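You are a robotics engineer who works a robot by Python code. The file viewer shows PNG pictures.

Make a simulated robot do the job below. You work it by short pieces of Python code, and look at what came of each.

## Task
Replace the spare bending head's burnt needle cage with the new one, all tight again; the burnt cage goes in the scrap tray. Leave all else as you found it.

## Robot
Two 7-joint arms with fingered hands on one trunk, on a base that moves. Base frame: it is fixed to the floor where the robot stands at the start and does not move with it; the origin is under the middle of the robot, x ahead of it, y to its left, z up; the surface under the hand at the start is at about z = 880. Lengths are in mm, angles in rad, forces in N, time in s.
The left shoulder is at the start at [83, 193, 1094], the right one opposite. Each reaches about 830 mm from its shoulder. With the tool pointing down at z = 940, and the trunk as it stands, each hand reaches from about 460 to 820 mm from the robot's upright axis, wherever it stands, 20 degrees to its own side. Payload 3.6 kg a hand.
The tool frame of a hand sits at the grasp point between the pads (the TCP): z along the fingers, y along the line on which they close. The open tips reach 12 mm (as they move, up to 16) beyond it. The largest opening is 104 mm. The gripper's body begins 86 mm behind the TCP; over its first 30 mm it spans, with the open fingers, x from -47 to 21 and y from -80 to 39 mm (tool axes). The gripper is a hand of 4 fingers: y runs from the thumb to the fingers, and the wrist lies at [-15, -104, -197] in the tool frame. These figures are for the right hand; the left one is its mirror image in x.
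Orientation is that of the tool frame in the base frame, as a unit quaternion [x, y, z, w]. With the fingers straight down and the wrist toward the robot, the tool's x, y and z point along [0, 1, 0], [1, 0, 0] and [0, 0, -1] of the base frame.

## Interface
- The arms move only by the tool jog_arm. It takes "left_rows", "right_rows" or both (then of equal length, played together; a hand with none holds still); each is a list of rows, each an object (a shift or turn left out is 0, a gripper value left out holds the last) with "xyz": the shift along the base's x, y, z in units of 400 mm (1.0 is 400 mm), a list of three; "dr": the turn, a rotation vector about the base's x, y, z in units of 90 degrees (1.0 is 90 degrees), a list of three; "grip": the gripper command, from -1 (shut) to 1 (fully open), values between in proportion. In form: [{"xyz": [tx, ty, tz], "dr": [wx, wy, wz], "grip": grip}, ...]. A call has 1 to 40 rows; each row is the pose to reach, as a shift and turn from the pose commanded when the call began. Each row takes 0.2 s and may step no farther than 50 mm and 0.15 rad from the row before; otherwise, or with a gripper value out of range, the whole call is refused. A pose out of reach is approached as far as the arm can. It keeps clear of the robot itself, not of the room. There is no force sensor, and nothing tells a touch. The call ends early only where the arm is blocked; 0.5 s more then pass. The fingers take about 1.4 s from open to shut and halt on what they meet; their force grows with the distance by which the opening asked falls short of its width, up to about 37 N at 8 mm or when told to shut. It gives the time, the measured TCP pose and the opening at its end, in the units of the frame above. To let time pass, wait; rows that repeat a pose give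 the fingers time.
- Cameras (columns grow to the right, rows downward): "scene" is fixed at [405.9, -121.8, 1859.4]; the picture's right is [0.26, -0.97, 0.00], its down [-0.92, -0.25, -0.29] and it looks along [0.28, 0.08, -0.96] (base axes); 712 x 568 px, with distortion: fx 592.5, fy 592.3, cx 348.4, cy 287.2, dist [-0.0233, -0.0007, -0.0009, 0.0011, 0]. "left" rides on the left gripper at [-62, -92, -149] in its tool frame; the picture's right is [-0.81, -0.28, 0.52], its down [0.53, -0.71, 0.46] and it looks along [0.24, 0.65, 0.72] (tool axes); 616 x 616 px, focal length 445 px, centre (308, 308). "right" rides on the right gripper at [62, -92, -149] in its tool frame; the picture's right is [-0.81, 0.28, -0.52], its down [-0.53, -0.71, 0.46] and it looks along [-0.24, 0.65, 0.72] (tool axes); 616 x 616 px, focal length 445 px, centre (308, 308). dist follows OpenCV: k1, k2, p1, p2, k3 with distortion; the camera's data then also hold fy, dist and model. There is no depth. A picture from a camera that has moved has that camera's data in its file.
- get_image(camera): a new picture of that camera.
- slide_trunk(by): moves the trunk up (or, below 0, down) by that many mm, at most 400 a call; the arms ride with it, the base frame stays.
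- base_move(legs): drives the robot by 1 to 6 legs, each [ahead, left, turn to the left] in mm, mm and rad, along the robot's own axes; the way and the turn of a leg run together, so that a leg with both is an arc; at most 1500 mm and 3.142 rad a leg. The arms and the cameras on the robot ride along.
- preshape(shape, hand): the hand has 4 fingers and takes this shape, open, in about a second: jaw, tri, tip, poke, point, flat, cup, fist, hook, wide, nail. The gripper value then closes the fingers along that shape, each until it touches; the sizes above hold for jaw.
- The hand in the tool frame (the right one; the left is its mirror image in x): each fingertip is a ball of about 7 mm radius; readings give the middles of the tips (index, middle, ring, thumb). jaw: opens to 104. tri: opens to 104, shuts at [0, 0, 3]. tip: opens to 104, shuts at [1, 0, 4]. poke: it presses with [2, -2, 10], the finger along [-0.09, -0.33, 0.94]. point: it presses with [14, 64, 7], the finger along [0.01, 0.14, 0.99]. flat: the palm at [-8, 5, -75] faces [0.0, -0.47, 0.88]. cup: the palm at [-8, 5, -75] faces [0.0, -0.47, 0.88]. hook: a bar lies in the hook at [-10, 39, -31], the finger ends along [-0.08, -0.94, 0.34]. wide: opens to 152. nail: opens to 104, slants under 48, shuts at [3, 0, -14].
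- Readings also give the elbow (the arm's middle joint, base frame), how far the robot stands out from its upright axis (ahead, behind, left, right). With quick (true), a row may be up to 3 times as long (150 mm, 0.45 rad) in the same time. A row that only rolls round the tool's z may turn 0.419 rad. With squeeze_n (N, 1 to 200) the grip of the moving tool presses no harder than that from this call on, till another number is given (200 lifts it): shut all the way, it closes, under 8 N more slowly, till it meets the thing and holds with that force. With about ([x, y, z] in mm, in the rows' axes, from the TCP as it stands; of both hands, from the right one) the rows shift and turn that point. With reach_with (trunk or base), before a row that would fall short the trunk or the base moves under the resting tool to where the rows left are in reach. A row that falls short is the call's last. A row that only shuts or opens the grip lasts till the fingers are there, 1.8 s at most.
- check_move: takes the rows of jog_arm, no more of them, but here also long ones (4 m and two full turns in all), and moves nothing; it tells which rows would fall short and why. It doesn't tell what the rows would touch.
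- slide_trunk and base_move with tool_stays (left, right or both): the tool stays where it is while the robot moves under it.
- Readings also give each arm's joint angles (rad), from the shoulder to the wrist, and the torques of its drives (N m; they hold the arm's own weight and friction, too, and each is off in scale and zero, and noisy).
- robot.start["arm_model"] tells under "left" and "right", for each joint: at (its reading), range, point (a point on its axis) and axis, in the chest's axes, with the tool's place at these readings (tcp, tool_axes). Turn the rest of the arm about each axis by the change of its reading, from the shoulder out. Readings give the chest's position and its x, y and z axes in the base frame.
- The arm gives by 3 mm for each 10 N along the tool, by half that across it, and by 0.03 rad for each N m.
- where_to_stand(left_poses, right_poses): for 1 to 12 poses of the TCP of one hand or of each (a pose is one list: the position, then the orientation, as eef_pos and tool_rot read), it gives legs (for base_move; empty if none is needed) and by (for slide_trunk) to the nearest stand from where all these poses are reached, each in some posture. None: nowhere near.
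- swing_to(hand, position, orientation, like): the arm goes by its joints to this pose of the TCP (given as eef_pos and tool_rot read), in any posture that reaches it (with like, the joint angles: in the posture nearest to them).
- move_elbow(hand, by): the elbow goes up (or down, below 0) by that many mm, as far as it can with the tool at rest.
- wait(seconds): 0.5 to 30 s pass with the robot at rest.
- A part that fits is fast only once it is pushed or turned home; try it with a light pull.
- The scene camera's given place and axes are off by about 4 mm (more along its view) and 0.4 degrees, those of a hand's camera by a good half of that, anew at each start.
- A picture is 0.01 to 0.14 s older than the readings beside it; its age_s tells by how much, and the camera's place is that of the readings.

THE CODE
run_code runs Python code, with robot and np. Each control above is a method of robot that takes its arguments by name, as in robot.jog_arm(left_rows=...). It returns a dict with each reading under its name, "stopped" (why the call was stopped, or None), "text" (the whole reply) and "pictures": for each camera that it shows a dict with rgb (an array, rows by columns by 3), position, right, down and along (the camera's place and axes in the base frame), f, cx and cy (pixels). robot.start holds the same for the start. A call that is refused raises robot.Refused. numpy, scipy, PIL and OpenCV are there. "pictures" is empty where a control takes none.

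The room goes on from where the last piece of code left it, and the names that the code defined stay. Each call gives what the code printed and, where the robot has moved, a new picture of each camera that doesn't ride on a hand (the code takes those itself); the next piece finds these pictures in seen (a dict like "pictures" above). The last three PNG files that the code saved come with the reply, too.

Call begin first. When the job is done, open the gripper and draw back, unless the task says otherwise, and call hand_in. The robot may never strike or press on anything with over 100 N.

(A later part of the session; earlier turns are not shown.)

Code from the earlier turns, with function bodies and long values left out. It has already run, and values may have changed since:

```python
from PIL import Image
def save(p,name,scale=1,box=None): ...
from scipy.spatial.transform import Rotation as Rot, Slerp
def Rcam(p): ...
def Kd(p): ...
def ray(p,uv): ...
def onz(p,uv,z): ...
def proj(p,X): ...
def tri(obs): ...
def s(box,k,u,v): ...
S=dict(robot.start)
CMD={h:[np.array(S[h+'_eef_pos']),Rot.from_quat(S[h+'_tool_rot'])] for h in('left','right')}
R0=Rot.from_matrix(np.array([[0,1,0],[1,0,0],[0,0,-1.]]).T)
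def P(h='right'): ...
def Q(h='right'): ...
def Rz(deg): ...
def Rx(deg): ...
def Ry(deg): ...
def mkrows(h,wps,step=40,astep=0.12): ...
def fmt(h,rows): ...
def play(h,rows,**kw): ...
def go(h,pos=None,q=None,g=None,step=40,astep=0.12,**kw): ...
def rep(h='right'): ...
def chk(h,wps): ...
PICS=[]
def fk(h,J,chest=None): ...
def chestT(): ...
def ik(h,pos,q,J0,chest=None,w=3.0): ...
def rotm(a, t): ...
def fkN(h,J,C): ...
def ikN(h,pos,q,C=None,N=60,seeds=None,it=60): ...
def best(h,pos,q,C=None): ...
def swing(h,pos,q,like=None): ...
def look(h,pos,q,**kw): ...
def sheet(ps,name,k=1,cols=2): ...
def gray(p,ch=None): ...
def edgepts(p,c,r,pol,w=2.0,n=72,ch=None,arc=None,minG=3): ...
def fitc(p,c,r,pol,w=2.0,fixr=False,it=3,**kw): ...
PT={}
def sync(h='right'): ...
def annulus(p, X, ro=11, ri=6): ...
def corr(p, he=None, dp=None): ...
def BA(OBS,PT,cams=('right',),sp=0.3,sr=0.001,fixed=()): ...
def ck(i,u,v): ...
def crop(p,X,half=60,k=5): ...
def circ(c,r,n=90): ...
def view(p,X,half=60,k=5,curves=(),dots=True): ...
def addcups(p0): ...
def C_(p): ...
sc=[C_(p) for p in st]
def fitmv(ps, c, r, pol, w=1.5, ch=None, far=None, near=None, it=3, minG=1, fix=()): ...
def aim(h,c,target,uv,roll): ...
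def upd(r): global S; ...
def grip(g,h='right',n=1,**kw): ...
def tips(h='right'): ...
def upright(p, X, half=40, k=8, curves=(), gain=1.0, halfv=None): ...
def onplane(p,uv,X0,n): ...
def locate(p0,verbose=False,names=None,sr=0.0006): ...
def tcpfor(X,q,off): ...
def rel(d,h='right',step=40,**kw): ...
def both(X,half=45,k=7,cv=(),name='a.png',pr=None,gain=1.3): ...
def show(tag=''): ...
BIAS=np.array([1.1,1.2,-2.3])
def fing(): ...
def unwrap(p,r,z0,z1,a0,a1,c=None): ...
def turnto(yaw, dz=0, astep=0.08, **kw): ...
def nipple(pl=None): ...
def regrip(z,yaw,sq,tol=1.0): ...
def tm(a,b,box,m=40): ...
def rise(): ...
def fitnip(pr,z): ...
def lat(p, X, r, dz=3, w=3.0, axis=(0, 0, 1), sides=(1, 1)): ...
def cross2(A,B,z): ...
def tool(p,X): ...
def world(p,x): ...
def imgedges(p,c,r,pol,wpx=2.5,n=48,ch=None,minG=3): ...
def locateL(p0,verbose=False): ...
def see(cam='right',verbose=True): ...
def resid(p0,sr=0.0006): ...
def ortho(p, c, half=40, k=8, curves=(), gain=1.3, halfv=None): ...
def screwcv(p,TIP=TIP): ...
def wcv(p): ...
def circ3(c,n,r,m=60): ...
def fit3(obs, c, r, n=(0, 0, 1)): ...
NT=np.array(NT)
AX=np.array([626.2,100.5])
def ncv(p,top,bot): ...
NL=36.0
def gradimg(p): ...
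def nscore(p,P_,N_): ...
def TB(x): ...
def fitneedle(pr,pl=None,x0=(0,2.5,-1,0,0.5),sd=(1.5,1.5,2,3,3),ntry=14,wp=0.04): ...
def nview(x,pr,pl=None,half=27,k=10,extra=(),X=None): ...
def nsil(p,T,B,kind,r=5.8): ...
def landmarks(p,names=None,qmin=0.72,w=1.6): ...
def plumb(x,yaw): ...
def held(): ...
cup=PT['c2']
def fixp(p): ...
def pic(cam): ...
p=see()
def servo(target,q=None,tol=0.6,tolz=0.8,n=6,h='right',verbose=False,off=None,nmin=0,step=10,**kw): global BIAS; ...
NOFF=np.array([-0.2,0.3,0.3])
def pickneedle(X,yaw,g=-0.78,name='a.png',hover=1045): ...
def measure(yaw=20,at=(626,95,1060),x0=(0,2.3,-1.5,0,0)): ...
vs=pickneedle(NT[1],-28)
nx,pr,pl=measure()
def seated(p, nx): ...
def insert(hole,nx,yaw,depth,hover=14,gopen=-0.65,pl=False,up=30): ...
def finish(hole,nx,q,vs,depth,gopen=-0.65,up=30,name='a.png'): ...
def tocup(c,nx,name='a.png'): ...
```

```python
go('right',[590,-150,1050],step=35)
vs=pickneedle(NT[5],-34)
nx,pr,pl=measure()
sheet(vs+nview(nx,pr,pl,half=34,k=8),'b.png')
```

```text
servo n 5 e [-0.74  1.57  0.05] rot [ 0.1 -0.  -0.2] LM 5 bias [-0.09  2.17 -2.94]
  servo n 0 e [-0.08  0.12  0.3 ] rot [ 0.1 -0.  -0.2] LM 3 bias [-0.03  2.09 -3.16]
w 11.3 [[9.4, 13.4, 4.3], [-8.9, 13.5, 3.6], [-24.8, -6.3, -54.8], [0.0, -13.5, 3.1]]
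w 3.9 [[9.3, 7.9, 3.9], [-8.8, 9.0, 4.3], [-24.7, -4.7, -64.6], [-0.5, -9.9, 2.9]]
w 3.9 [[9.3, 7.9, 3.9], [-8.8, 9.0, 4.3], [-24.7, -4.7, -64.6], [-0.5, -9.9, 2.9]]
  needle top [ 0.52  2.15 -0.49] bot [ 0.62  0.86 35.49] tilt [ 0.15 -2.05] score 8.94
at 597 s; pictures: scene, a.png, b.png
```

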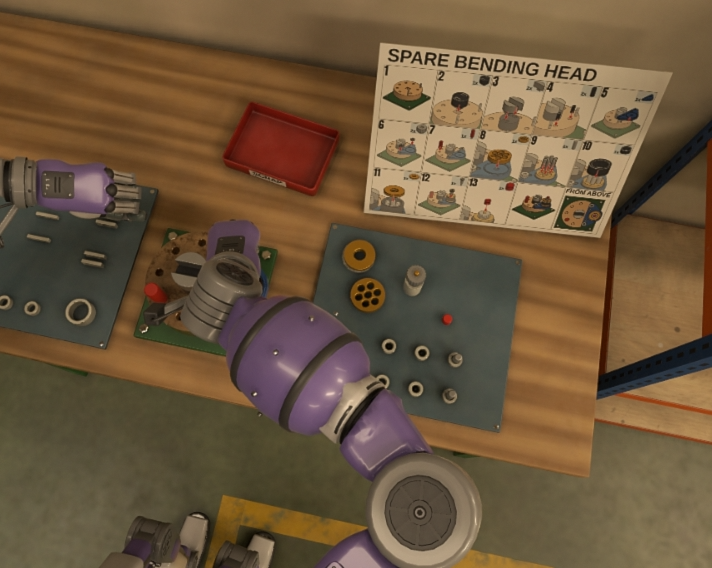

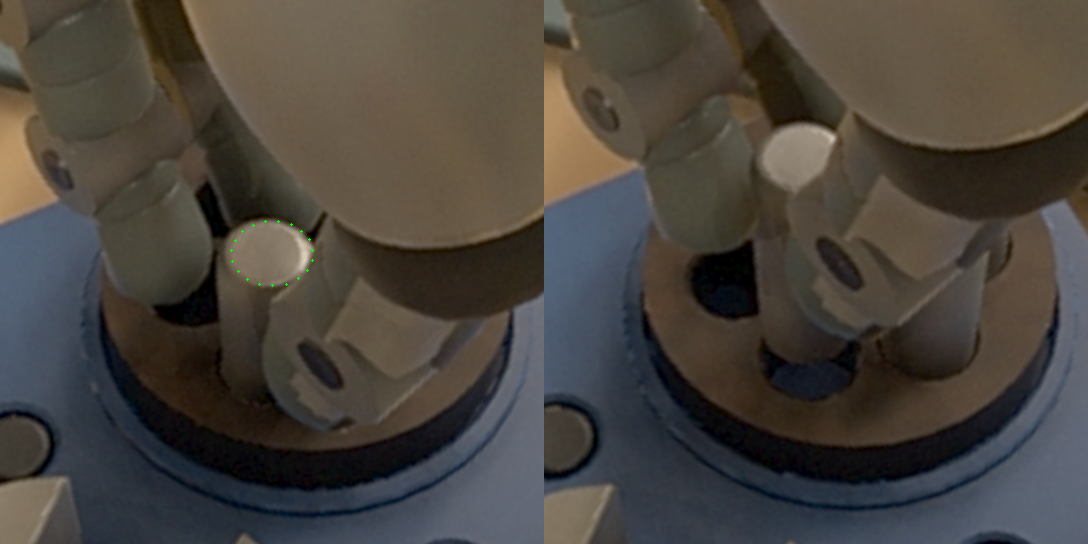

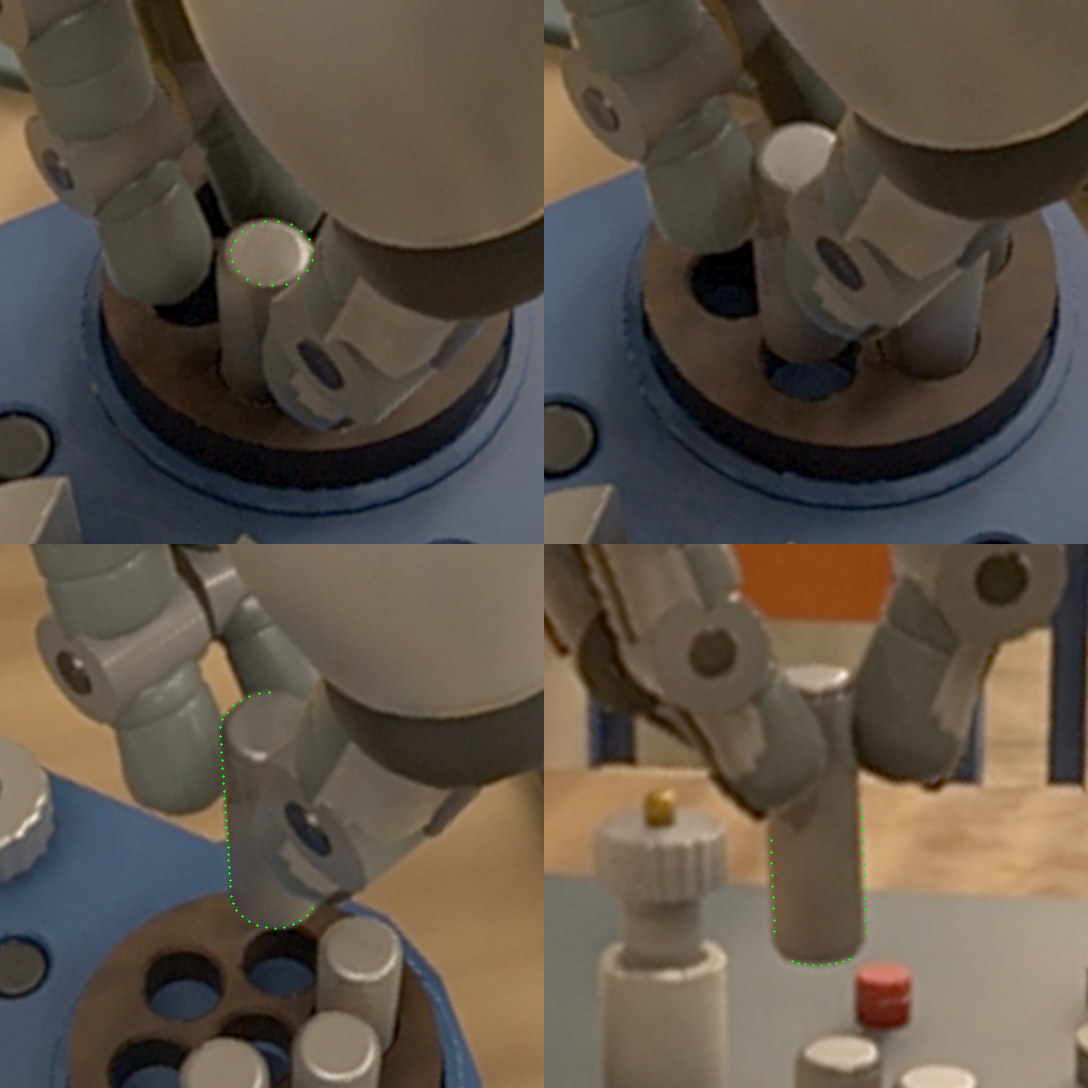

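```python
tocup('c1',nx,'c.png')
go('right',[610,-120,1050],step=35)
vs=pickneedle(NT[2],42,name='b.png')
nx,pr,pl=measure()
sheet(vs+nview(nx,pr,pl,half=34,k=8),'b.png',0.8,4)
```

```text
servo n 0 e [2.07 0.25 0.67] rot [ 0.1 -0.1 -0. ] LM 5 bias [-1.51  1.91 -3.64]
w 4.0 [[9.3, 7.9, 3.9], [-8.8, 9.0, 4.3], [-24.7, -4.7, -64.6], [-0.5, -9.9, 2.9]]
  needle top [ 0.59  2.44 -0.62] bot [ 0.36  0.64 35.33] tilt [-0.38 -2.87] score 3.83
  servo n 2 e [ 0.17 -0.22  0.8 ] rot [ 0.2  0.2 -0.1] LM 5 bias [ 0.06  0.2  -2.98]
  in 4: [ 0.4   0.74 -3.88] slip 0.0
  deep: [  0.67   0.47 -10.97] slip 0.0
w 4.0 [[9.3, 7.9, 3.9], [-8.8, 9.0, 4.3], [-24.7, -4.7, -64.6], [-0.5, -9.9, 2.9]]
  servo n 3 e [ 0.47 -0.09  0.06] rot [0.  0.1 0.2] LM 4 bias [ 0.31  1.25 -3.47]
  servo n 1 e [-0.63  0.3  -0.87] rot [0.1 0.  0.1] LM 3 bias [ 0.91  1.84 -3.84]
w 13.2 [[7.4, 12.3, 3.7], [-7.6, 13.5, 3.7], [-24.6, -7.2, -55.8], [0.0, -13.0, 2.3]]
w 6.0 [[8.1, 8.9, 3.7], [-8.5, 9.0, 4.2], [-25.4, -6.7, -65.0], [-0.3, -9.7, 3.2]]
w 6.0 [[8.1, 8.9, 3.7], [-8.5, 9.0, 4.2], [-25.0, -4.1, -66.2], [-0.3, -9.7, 3.2]]
  needle top [-0.18  1.9   0.81] bot [ 0.63  0.87 36.78] tilt [ 1.29 -1.64] score 8.98
at 625 s; pictures: scene, c.png, b.png
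```

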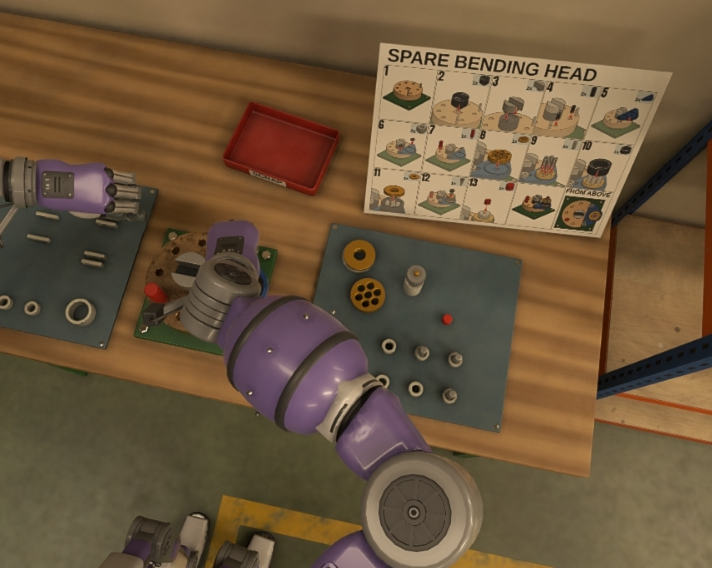

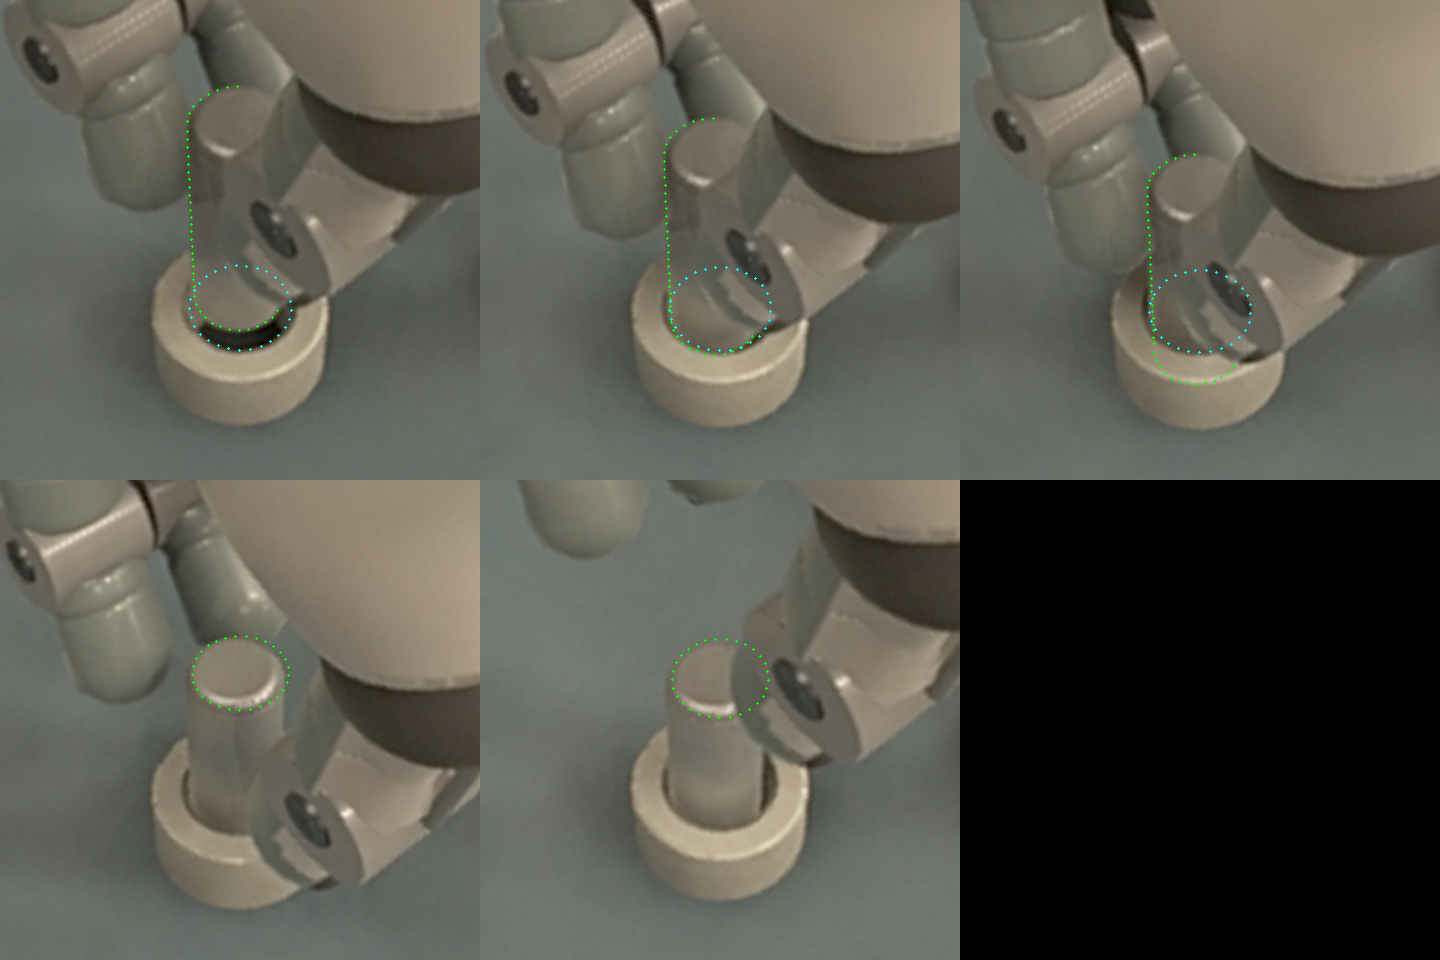

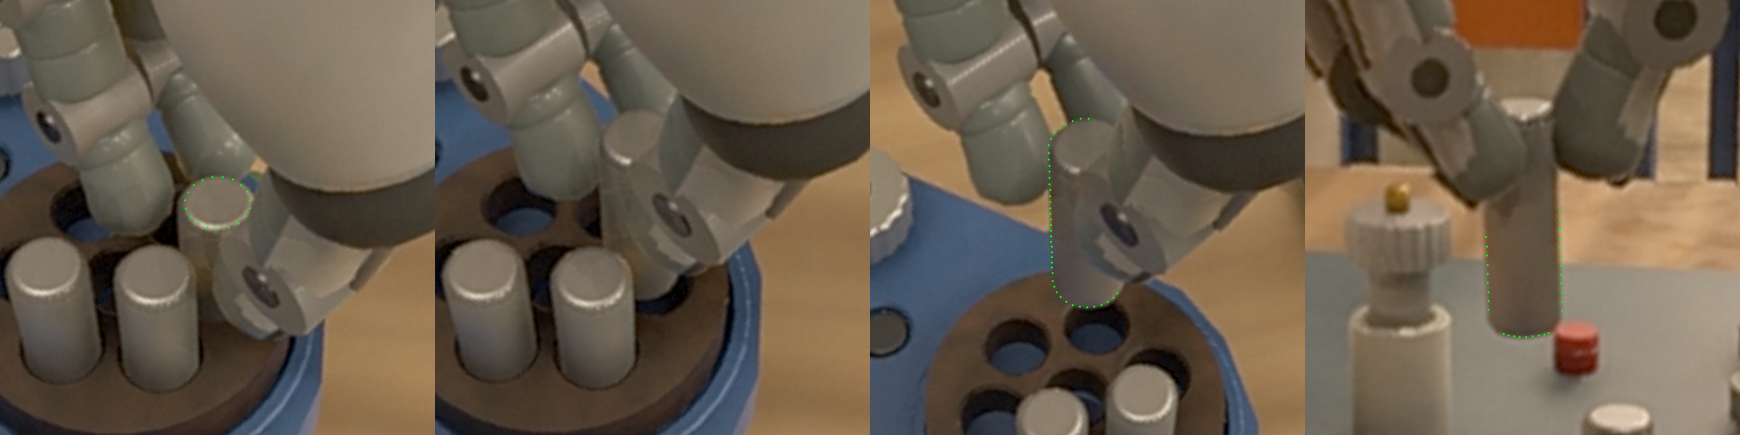

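```python
tocup('c4',nx,'c.png')
NOFF=np.array([-0.2,0.5,-0.7])
go('right',[580,-120,1050],step=35)
vs=pickneedle(NT[4],24,name='b.png')
nx,pr,pl=measure()
sheet(vs+nview(nx,pr,pl,half=34,k=8),'b.png',0.8,4)
Image.open('c.png').resize((960,640)).save('c.png')
```

```text
servo n 0 e [-0.05  1.64  0.64] rot [-0.1  0.2 -0.2] LM 4 bias [ 0.95  0.67 -4.3 ]
w 6.0 [[8.1, 8.9, 3.7], [-8.5, 9.0, 4.2], [-25.0, -4.1, -66.2], [-0.3, -9.7, 3.2]]
  needle top [-0.21  1.93  0.8 ] bot [ 0.57  0.63 36.77] tilt [ 1.24 -2.06] score 3.6
  servo n 1 e [ 0.15  0.56 -0.02] rot [ 0.1 -0.1 -0.1] LM 4 bias [ 0.78  0.06 -3.67]
  in 4: [-0.43  0.91 -3.99] slip 0.0
  deep: [ -1.13   0.73 -10.65] slip 0.5
w 3.9 [[9.5, 7.7, 4.5], [-8.8, 9.4, 3.1], [-25.0, -4.1, -66.2], [0.6, -9.6, 2.3]]
  servo n 3 e [ 0.56 -0.02  0.45] rot [ 0.1  0.2 -0.2] LM 3 bias [-0.02  2.39 -3.31]
  servo n 1 e [0.26 0.61 0.15] rot [ 0.1  0.2 -0.2] LM 2 bias [ 0.72  1.7  -4.05]
w 12.4 [[7.9, 11.7, 3.9], [-9.5, 13.0, 3.4], [-25.3, -7.2, -55.0], [0.1, -14.6, 3.2]]
w 3.0 [[9.4, 7.9, 4.3], [-9.5, 7.3, 4.0], [-25.1, -5.4, -65.2], [-0.4, -10.2, 3.7]]
w 3.0 [[9.4, 7.9, 4.3], [-9.5, 7.3, 4.0], [-25.1, -5.4, -65.2], [-0.4, -10.2, 3.7]]
  needle top [ 0.04  1.93 -1.47] bot [ 0.3   0.65 34.51] tilt [ 0.41 -2.03] score 8.98
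at 653 s; pictures: scene, b.png, c.png
```

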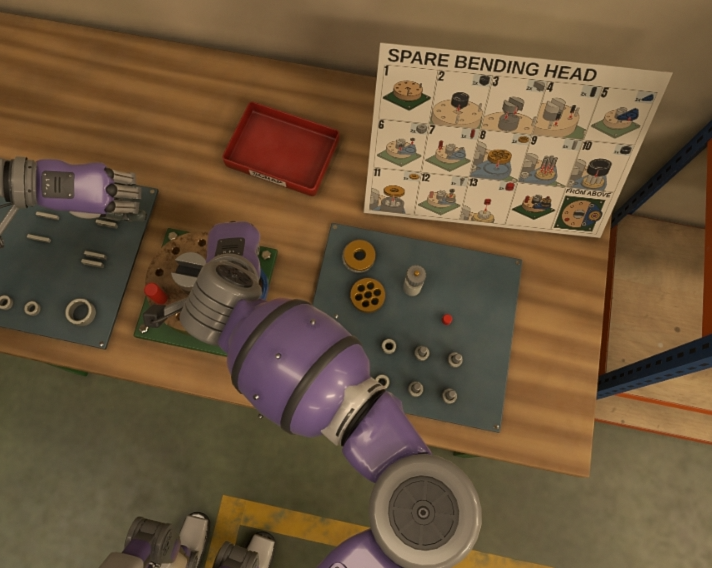

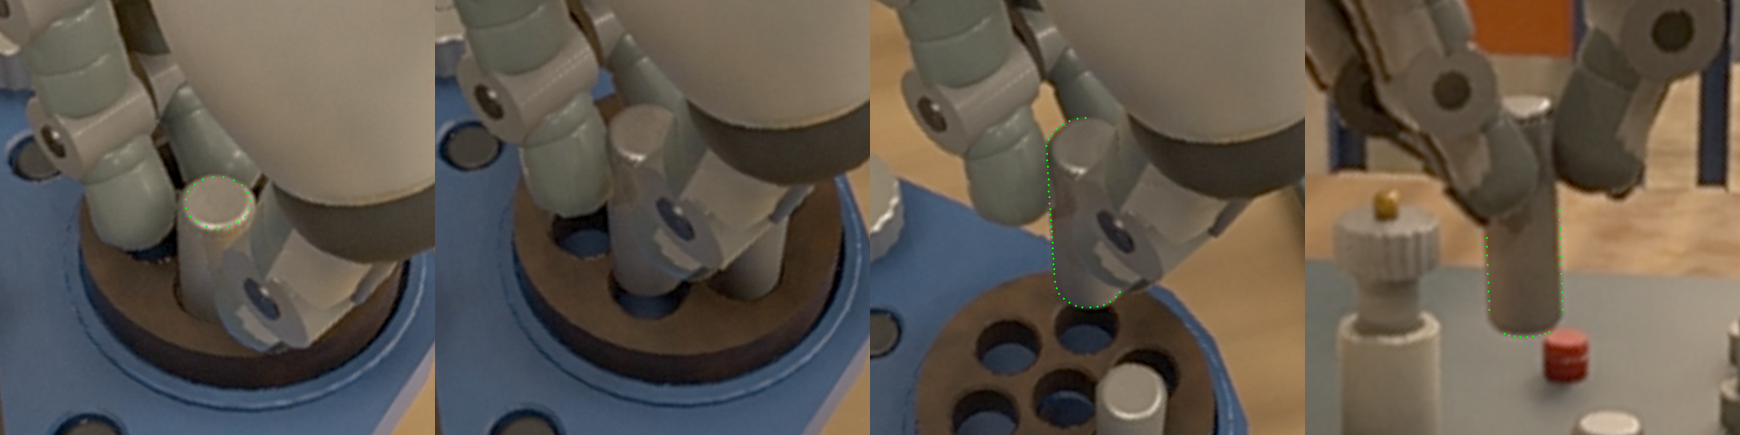

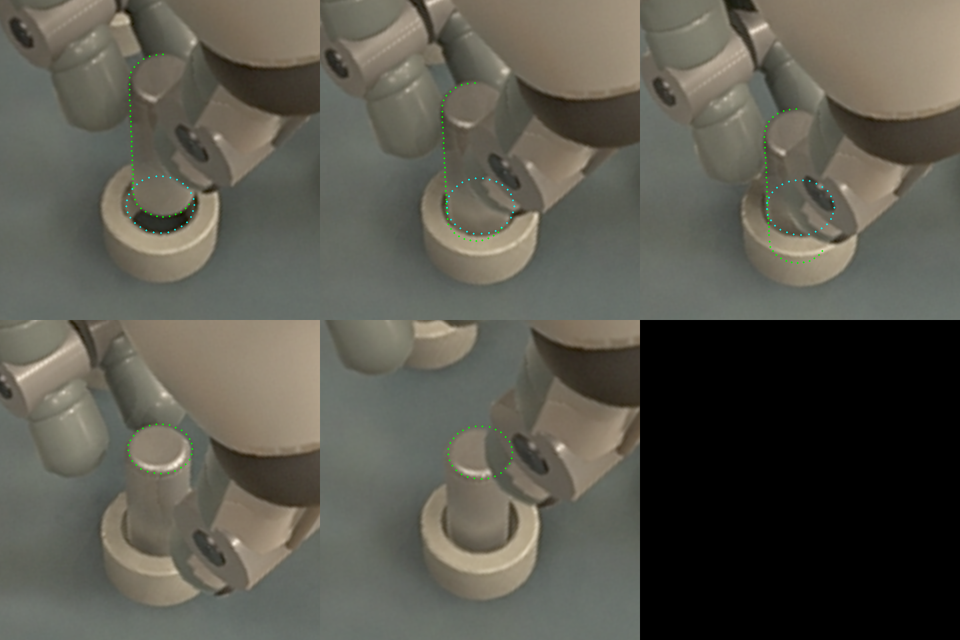

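```python
tocup('c0',nx,'c.png')
go('right',[610,-100,1050],step=35)
vs=pickneedle(NT[3],22,name='b.png')
nx,pr,pl=measure()
sheet(vs+nview(nx,pr,pl,half=34,k=8),'b.png',0.8,4)
Image.open('c.png').resize((960,640)).save('c.png')
```

```text
servo n 0 e [ 0.39  1.17 -0.21] rot [-0.2  0.2  0.2] LM 4 bias [ 0.44  0.86 -3.9 ]
w 3.2 [[9.4, 7.9, 4.3], [-9.5, 7.3, 4.0], [-25.1, -5.4, -65.2], [-0.4, -10.2, 3.7]]
  needle top [ 0.08  1.98 -1.47] bot [ 0.25  0.71 34.51] tilt [ 0.27 -2.02] score 3.59
  servo n 2 e [-0.55  0.18 -0.33] rot [-0.1  0.2  0.1] LM 3 bias [ 0.13  0.1  -2.91]
  in 4: [ 0.79  0.91 -4.74] slip 0.0
  deep: [  0.73   1.17 -11.34] slip -0.5
w 3.2 [[9.4, 7.9, 4.3], [-9.5, 7.3, 4.0], [-25.1, -5.4, -65.2], [-0.4, -10.2, 3.7]]
  servo n 3 e [ 0.21 -0.45  0.36] rot [-0.1  0.2 -0.2] LM 4 bias [ 0.97  1.04 -2.26]
  servo n 1 e [ 0.23 -0.24  0.16] rot [-0.1  0.2 -0.3] LM 4 bias [-0.13  1.78 -2.93]
w 9.4 [[8.1, 12.9, 4.2], [-7.8, 11.7, 3.7], [-25.7, -6.7, -55.7], [0.0, -13.4, 3.3]]
w 1.4 [[8.7, 8.4, 4.3], [-9.2, 10.2, 4.9], [-25.4, -6.5, -61.4], [-0.7, -10.4, 4.4]]
w 2.6 [[7.8, 7.7, 4.5], [-7.8, 11.1, 4.4], [-25.5, -5.0, -64.2], [-0.7, -10.2, 3.1]]
  needle top [-1.05  2.6  -0.95] bot [-0.4   0.35 34.97] tilt [ 1.03 -3.56] score 8.89
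at 681 s; pictures: scene, b.png, c.png
```

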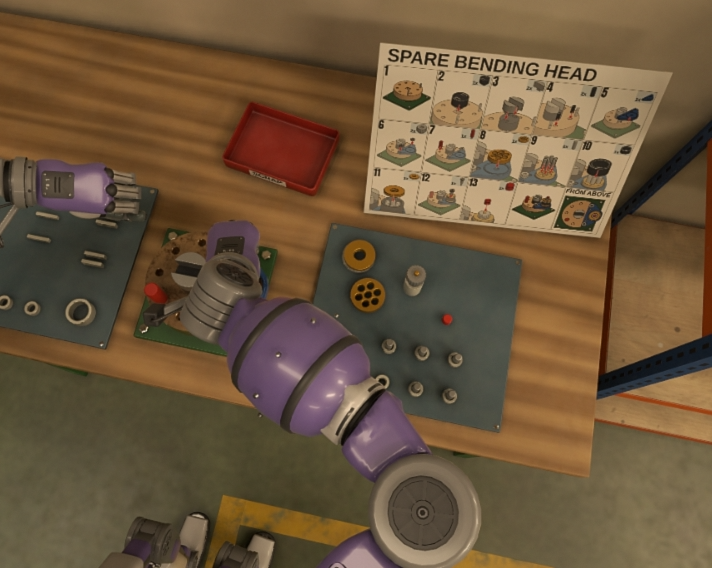

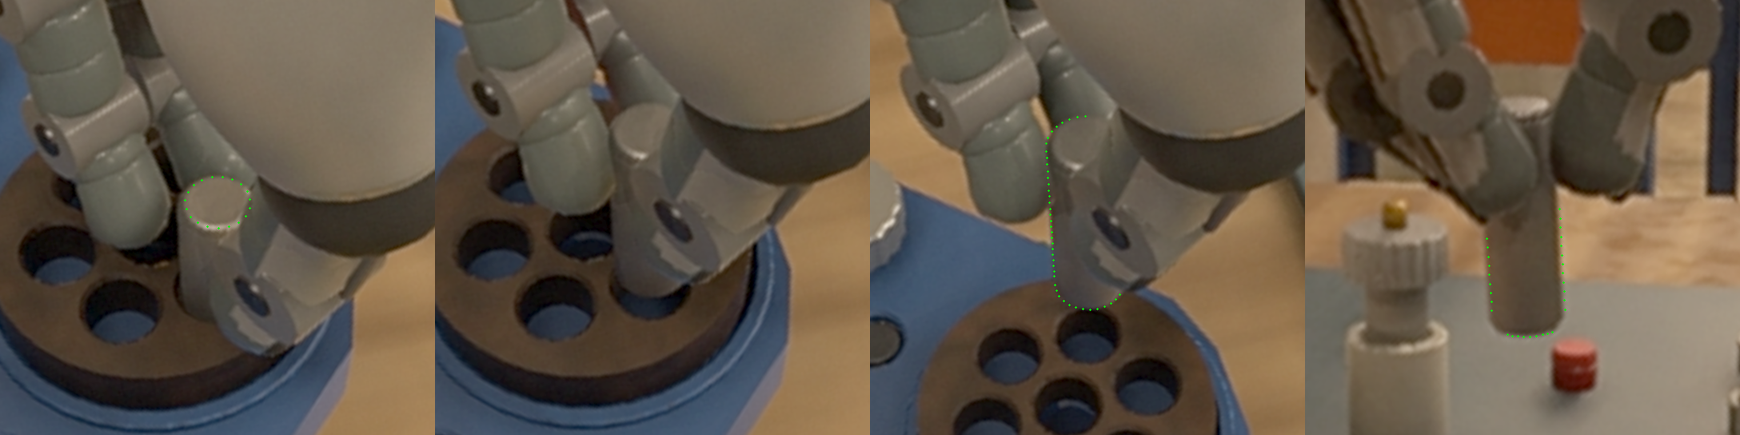

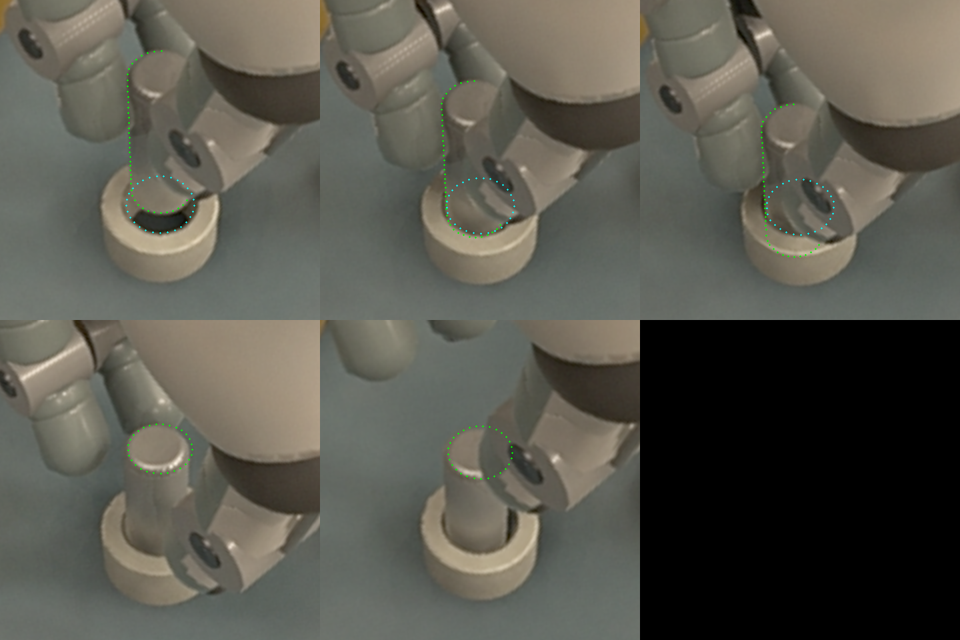

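```python
def held(): return S['right_fingertips'][3][1]<-6.3
tocup('c3',nx,'c.png')
Image.open('c.png').resize((960,640)).save('c.png')
pa=corr(PICS[0]);pb=corr(PICS[3]);pc_=sc[0]
TR=[]
for nme,o in {'near-left':[(pa,(157,121)),(pb,(257,345)),(pc_,(141/1.1*2,160/1.1*2))],'far-left':[(pa,(163,83)),(pb,(268,317))]}.items(): pass
save(pa,'a.png',4,(60,20,260,190));save(pb,'b.png',4,(110,125,310,295))
```

```text
servo n 0 e [-0.54 -0.47  0.96] rot [-0.   0.2  0. ] LM 3 bias [ 0.25  2.12 -3.61]
w 3.9 [[10.0, 7.2, 4.0], [-7.6, 10.1, 4.2], [-24.9, -4.6, -63.9], [0.2, -9.9, 3.3]]
  needle top [-0.73  2.57 -0.92] bot [-0.89  0.88 35.04] tilt [-0.26 -2.68] score 3.52
  servo n 1 e [-0.11 -0.08 -0.07] rot [0.1 0.3 0.1] LM 3 bias [ 0.39  2.3  -3.31]
  in 4: [-0.5  -1.57 -3.39] slip 0.0
  deep: [-0.63 -1.23 -9.93] slip 0.0
w 1.3 [[8.7, 6.8, 4.9], [-7.6, 10.1, 4.2], [-24.5, -4.2, -65.1], [0.6, -8.2, 3.0]]
at 693 s; pictures: scene, c.png, a.png, b.png
```

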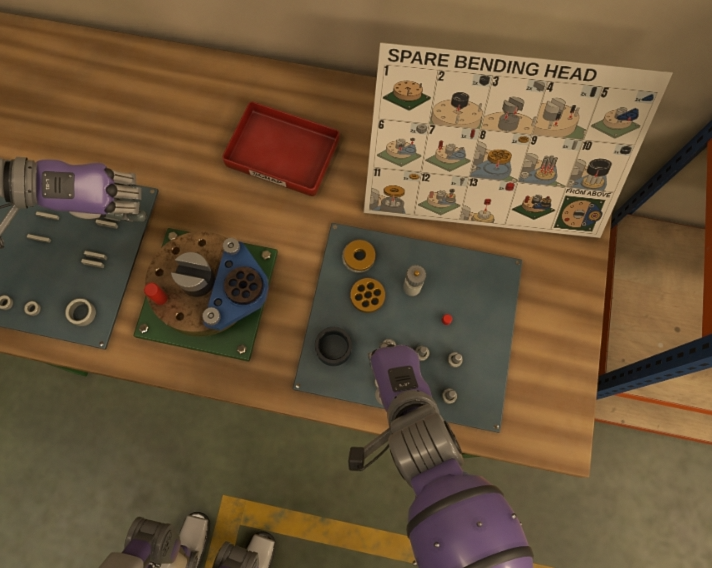

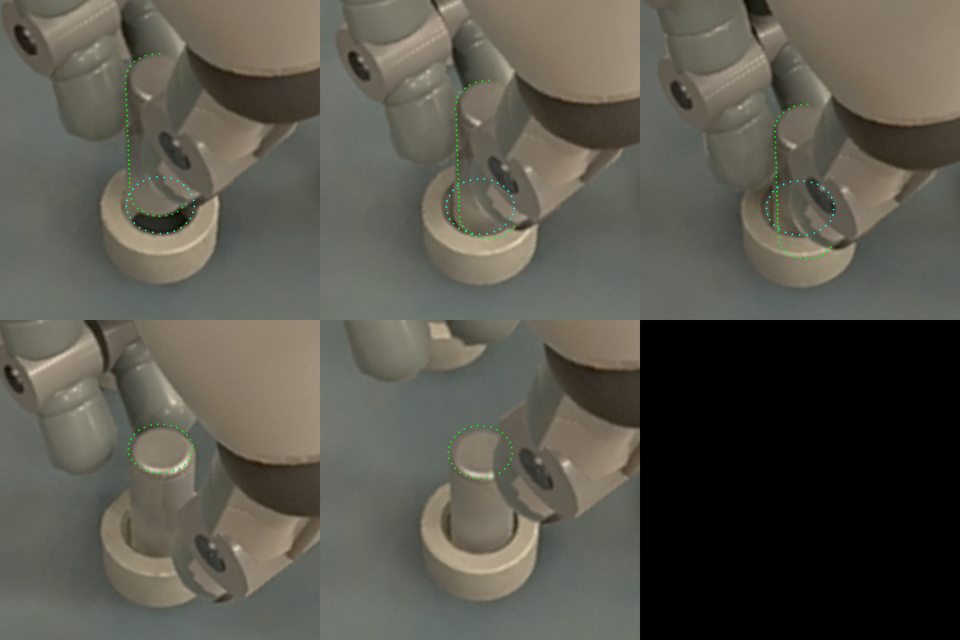

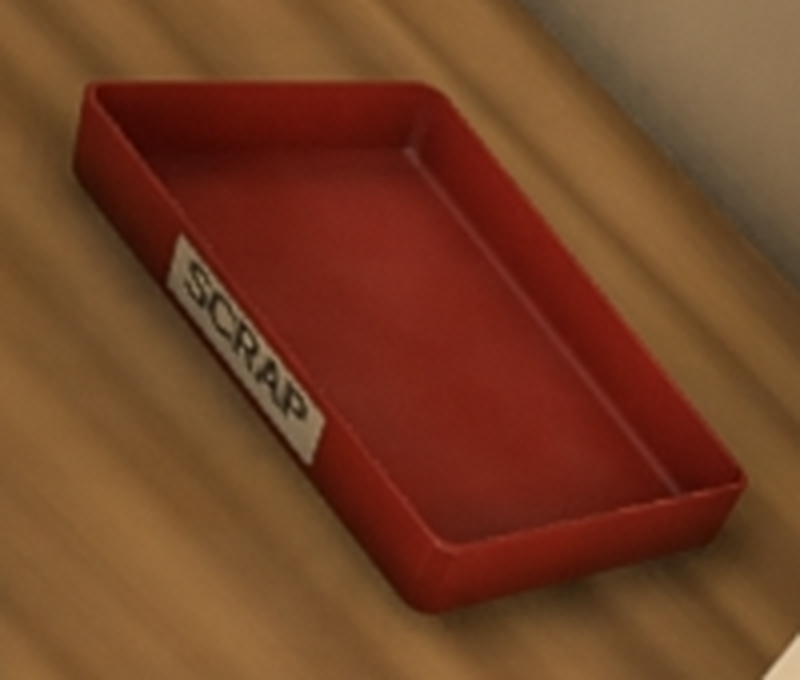

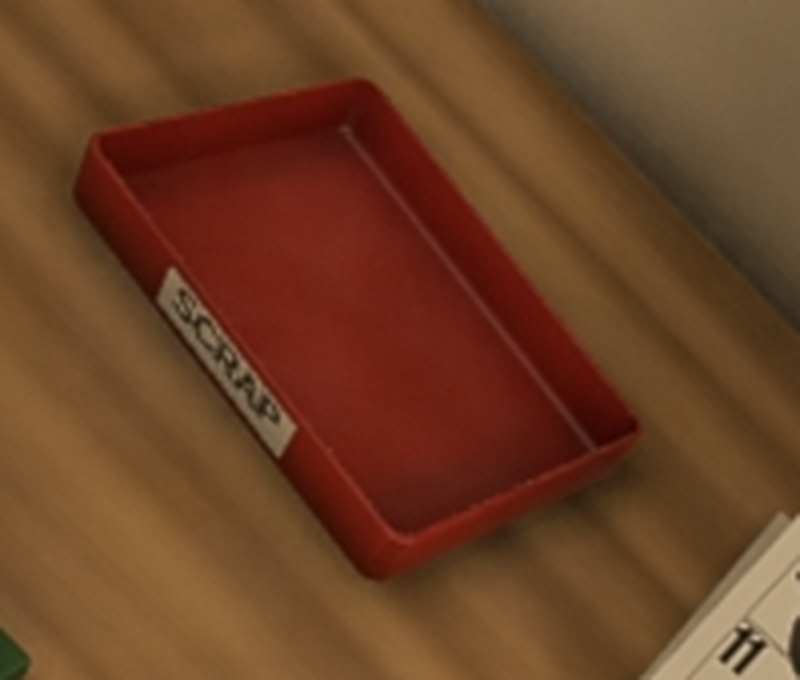

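```python
TR=np.array([tri([(pa,s((60,20),4,*a)),(pb,s((110,125),4,*b))])[0] for a,b in[((90,85),(93,135)),((435,84),(367,78)),((747,483),(642,430)),((447,551),(400,541))]])
print(TR,TR.mean(0))
print(onz(pa,s((60,20),4,410,152),883),tri([(pa,s((60,20),4,410,152)),(pb,s((110,125),4,346,129))]))
for yaw in(0,20,40):
  for tl in(0,10,20):
    q=Rot.from_rotvec(Rz(yaw).apply([0,-np.radians(tl),0]))*Rz(yaw)*R0
    b=best('right',(885,115,900),q);print(yaw,tl,None if b is None else (b[0],b[1].round(2)))
print(robot.where_to_stand(right_poses=[[895,125,898,*(Rz(15)*R0).as_quat()],[895,125,980,*(Rz(15)*R0).as_quat()],[626,100,980,*(Rz(15)*R0).as_quat()]])['text'])
```

```text
[[864.67 230.77 905.21]
 [986.93 218.14 906.2 ]
 [971.16  43.54 904.76]
 [845.98  54.84 905.51]] [917.19 136.82 905.42]
[981.65 214.79 883.  ] (array([981.66, 214.27, 883.6 ]), [array([ 0.4, -0.1]), array([-0.3,  0.1])])
0 0 None
0 10 None
0 20 None
20 0 None
20 10 None
20 20 None
40 0 None
40 10 None
40 20 None
legs: [[150.0, 75.0, 0.0]]
by: -200.0
at 693 s; pictures: scene
```

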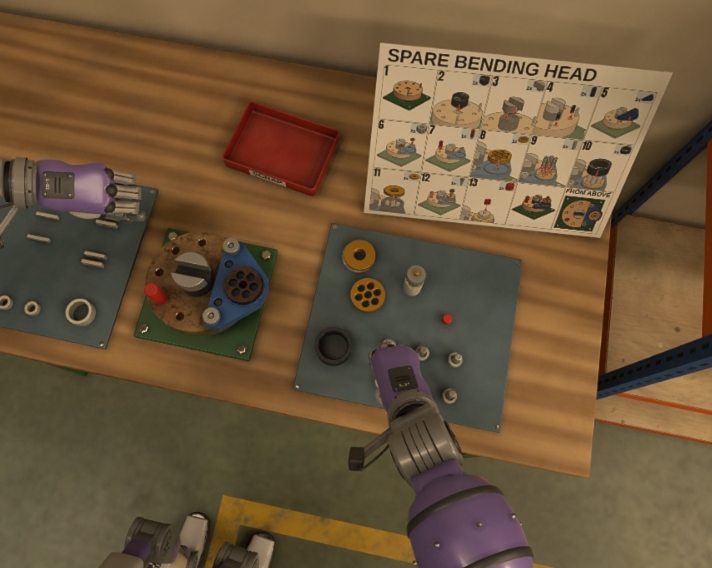

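```python
def chestfor(bx,by,dz):
    f=-dz/151.6;tl=np.radians(19.7+f*13.3);C=np.eye(4);C[:3,:3]=Ry(np.degrees(tl)).as_matrix();C[:3,3]=[bx+26+f*39,by,1256+dz];return C
for bx,by,dz in[(194,210,-80),(214,210,-60),(214,230,0),(234,220,0),(194,180,-120)]:
    C=chestfor(bx,by,dz);out=[]
    for pos,yaw in[((626,100,982),20),((626,100,982),45),((626,100,1040),30),((905,115,898),5),((897,110,898),30),((900,115,960),15)]:
        b=best('right',pos,Rz(yaw)*R0,C);out.append(None if b is None else (round(float(b[1]),2),round(float(b[0][3]),2)))
    print(bx,by,dz,out)
```

```text
194 210 -80 [(0.13, 2.38), (0.23, 2.28), (0.19, 2.32), (0.73, 1.01), (0.78, 0.94), (0.78, 1.06)]
214 210 -60 [(0.07, 2.44), (0.18, 2.34), (0.12, 2.39), (0.78, 1.1), (0.83, 1.05), (0.83, 1.16)]
214 230 0 [(0.15, 2.36), (0.27, 2.25), (0.16, 2.36), (0.72, 0.88), (0.75, 0.79), (0.81, 1.01)]
234 220 0 [(0.08, 2.43), (0.19, 2.32), (0.08, 2.43), (0.77, 1.04), (0.82, 0.98), (0.87, 1.16)]
194 180 -120 [(0.13, 2.38), (0.22, 2.29), (0.22, 2.29), (0.71, 1.08), (0.77, 1.04), (0.74, 1.1)]
at 693 s; pictures: none, as the robot has not moved
```

```python
go('right',[660,0,1070],Rz(25)*R0,g=0.5,step=35)
r=upd(robot.base_move(legs=[[97,42,0]],tool_stays='both'));print(S['robot x, y, heading'],S['chest position']);rep();rep('left')
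r=upd(robot.slide_trunk(by=-70,tool_stays='both'));print(S['robot x, y, heading'],S['chest position'],S['right_elbow']);rep();rep('left')
```

```text
[179.8, 191.0, -0.0] [204.2, 191.1, 1261.1]
right pos [ 661.4   -1.7 1066.3] err [ 1.4 -1.7 -3.7] rot err(deg) [ 0.23 -0.28  0.  ] w 78.0 J [ 2.2   1.12 -1.9   2.08  1.28 -0.9   0.64] t 698.4
left pos [ 681.6  252.6 1077.5] err [ 3.11 -1.45  0.98] rot err(deg) [ 0.01 -0.1   0.13] w 0.0 J [ 1.68  1.02 -1.5   1.9  -0.95  0.42  1.9 ] t 698.4
[179.9, 191.0, -0.0] [229.4, 189.9, 1186.9] [383.6, -278.0, 1227.4]
right pos [ 661.5   -1.6 1067. ] err [ 1.5 -1.6 -3. ] rot err(deg) [ 0.23 -0.28  0.  ] w 78.0 J [ 2.45  1.17 -1.74  2.13  1.46 -1.1   0.59] t 700.2
left pos [ 681.7  252.7 1077.7] err [ 3.21 -1.35  1.18] rot err(deg) [-0.1  -0.11  0.1 ] w 0.0 J [ 2.01  1.09 -1.48  2.03 -1.05  0.49  2.18] t 700.2
at 700 s; pictures: scene
```

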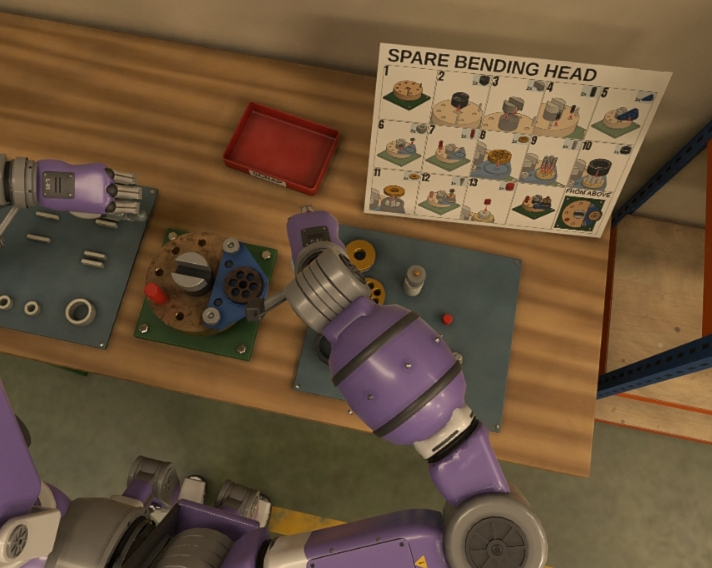

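```python
q=Rz(15)*R0
print(chk('right',[((626,100,1060),q),((626,100,985),q),((626,100,1010),q),((720,60,1010),q),((800,90,960),q),((903,115,945),q),((903,115,900),q)]))
go('right',[626,100,1115],q,g=0.1,step=30);upd(robot.wait(seconds=0.5));rep()
pr=see();pl=see('left');fing()
cvs=[[world(pr,[0,y,z]) for y in np.arange(-50,50.1,2)] for z in(0,5,10,15)]
save(upright(pl,world(pr,[0,0,0]),55,13,cvs,1.4,halfv=20),'a.png')
print('cage',fitc(pr,[*AX,979.3],29.1,0,2,minG=1))
save(ortho(pr,[*AX,979.3],45,9,[circ([*AX,979.3],29.1)],1.6),'b.png')
```

```text
every row is in reach
right fingertips at the last pose, as now bent (base frame): [[947.0, 135.0, 893.0], [951.0, 118.0, 893.0], [904.0, 89.0, 952.0], [859.0, 103.0, 894.0]]
right pos [ 627.4   98.1 1111.7] err [ 1.4 -1.9 -3.3] rot err(deg) [ 0.15 -0.55  0.27] w 57.3 J [ 2.55  0.86 -1.66  2.24  1.41 -1.31  1.17] t 702.0
  loc right ['nutA', 'nutB', 'dowA', 'dowB'] dp [ 0.03 -0.36 -0.13] tcp [ 627.44   98.83 1111.32] res 0.4
  locL n 9 dp [-0.83  1.11 -0.6 ] [-0.03  0.02 -0.02] res 0.07
w 57.3 [[8.1, 36.2, 4.2], [-9.6, 35.8, 4.4], [-25.3, -6.7, -55.3], [0.0, -37.4, 3.4]]
cage (array([626.69, 100.82, 979.3 ]), np.float64(29.103982203970787), np.float64(0.6527777777777778))
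at 702 s; pictures: scene, a.png, b.png
```

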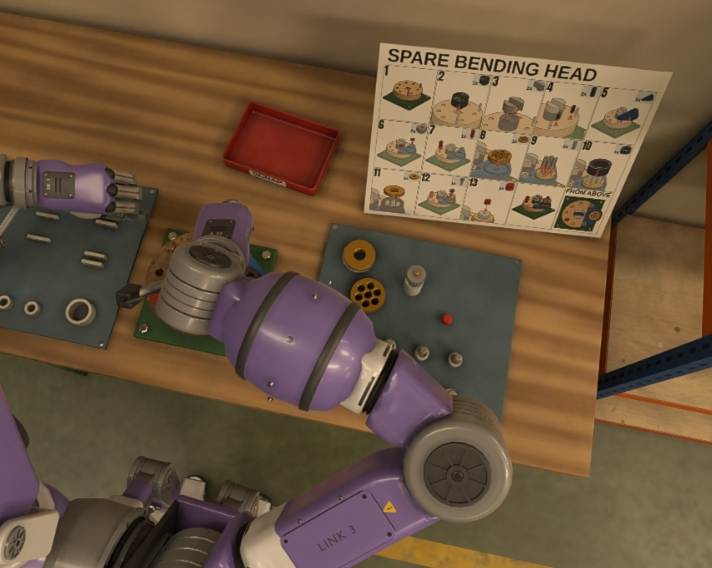

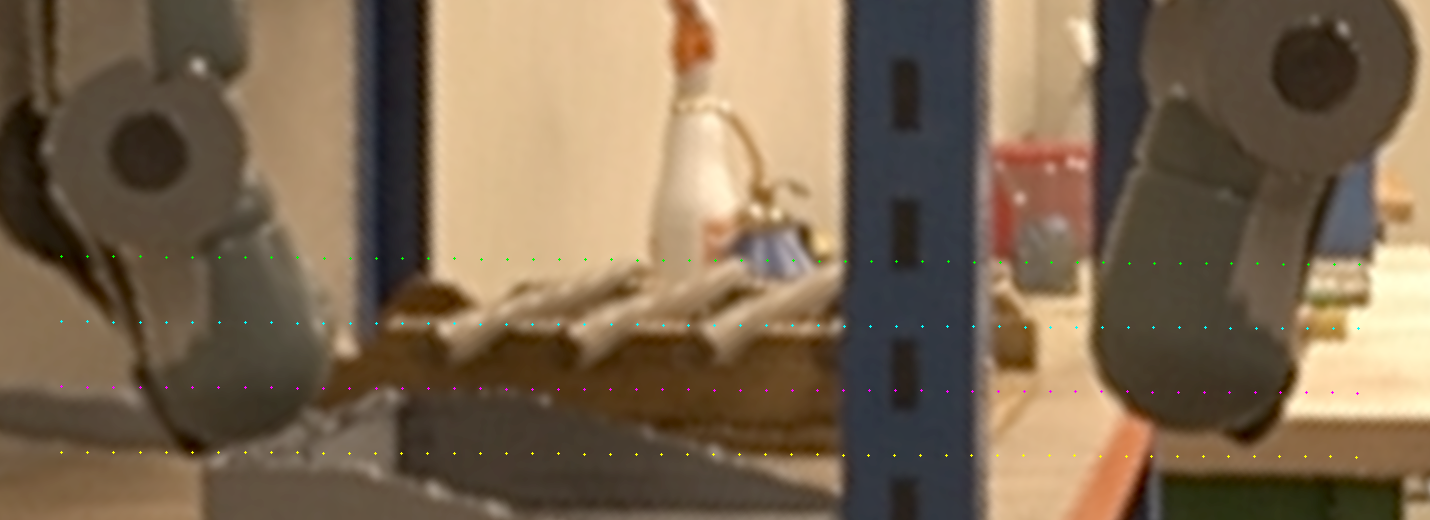

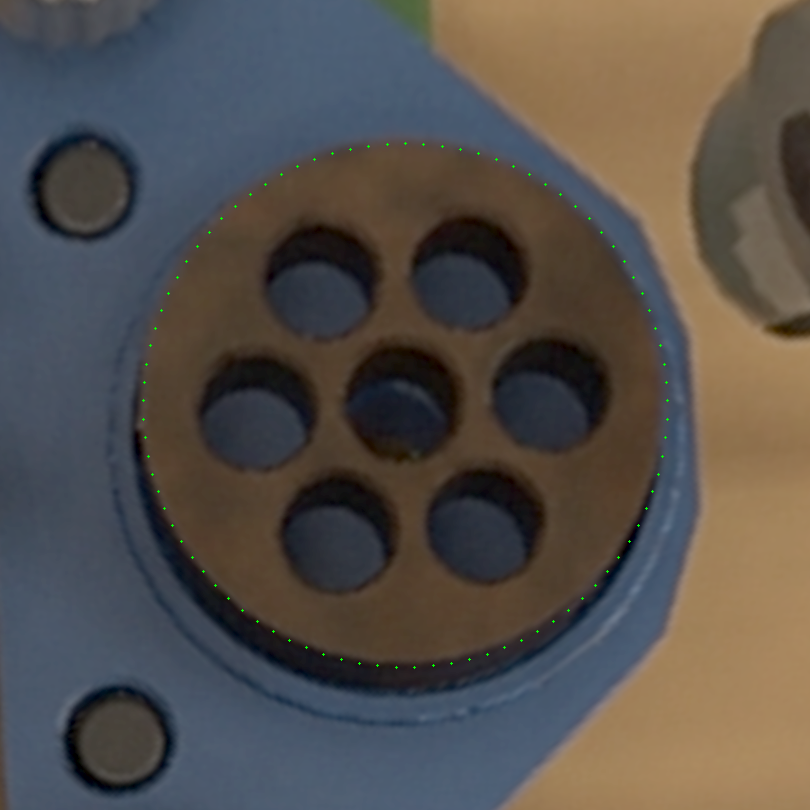

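```python
CC=np.array([626.6,100.8,979.3]);COFF=np.array([-0.4,-1.5,2.2]);q=Rz(12)*R0
grip(0.38)
p=servo(CC+[0,0,16],q,off=COFF,tol=0.8,tolz=1.0,step=20,nmin=1)
p=servo(CC,q,off=COFF,tol=1.0,tolz=0.6,step=3,n=4);fing();rep()
vs=[upright(x,CC,52,6,(),1.5) for x in(p,see('left',False))]
grip(-1,squeeze_n=10);upd(robot.wait(seconds=1));fing();pg=see();print(tool(pg,CC))
rel([0,0,9],step=2);fing();pr=see();X=world(pr,tool(pg,CC))
vs+=[upright(x,CC,52,6,[circ(X,29.1,50)],1.5) for x in(pr,see('left',False))]
sheet(vs,'a.png')
```

```text
servo n 1 e [0.13 0.25 0.49] rot [ 0.   0.3 -0.3] LM 4 bias [ 2.55  0.57 -4.74]
  servo n 1 e [ 0.59  0.27 -0.48] rot [-0.1  0.3 -0.2] LM 4 bias [ 1.77  0.12 -3.31]
w 70.3 [[7.2, 42.1, 4.7], [-9.3, 43.4, 4.1], [-25.3, -6.7, -55.3], [-1.4, -42.9, 2.1]]
right pos [627.5 101.6 982.6] err [ 1.6   0.37 -2.58] rot err(deg) [ 0.12 -0.39  0.34] w 70.3 J [ 2.34  0.84 -1.86  2.35  1.   -1.24  1.43] t 708.2
w 51.0 [[9.6, 30.6, 3.5], [-8.1, 32.7, 3.8], [-25.3, -7.2, -61.2], [0.3, -35.8, 3.7]]
  loc right ['nutA', 'nutB', 'dowA', 'dowB'] dp [-0.28  0.42 -0.88] tcp [627.98 101.35 982.7 ] res 1.0
[-0.24 -1.5   3.39]
w 49.4 [[9.0, 31.1, 3.8], [-8.8, 31.6, 4.5], [-24.6, -6.1, -65.1], [-0.4, -35.0, 2.7]]
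  loc right ['nutA', 'nutB', 'dowA', 'dowB'] dp [-0.35  0.21 -1.61] tcp [627.58 102.17 988.94] res 0.94
at 712 s; pictures: scene, a.png
```

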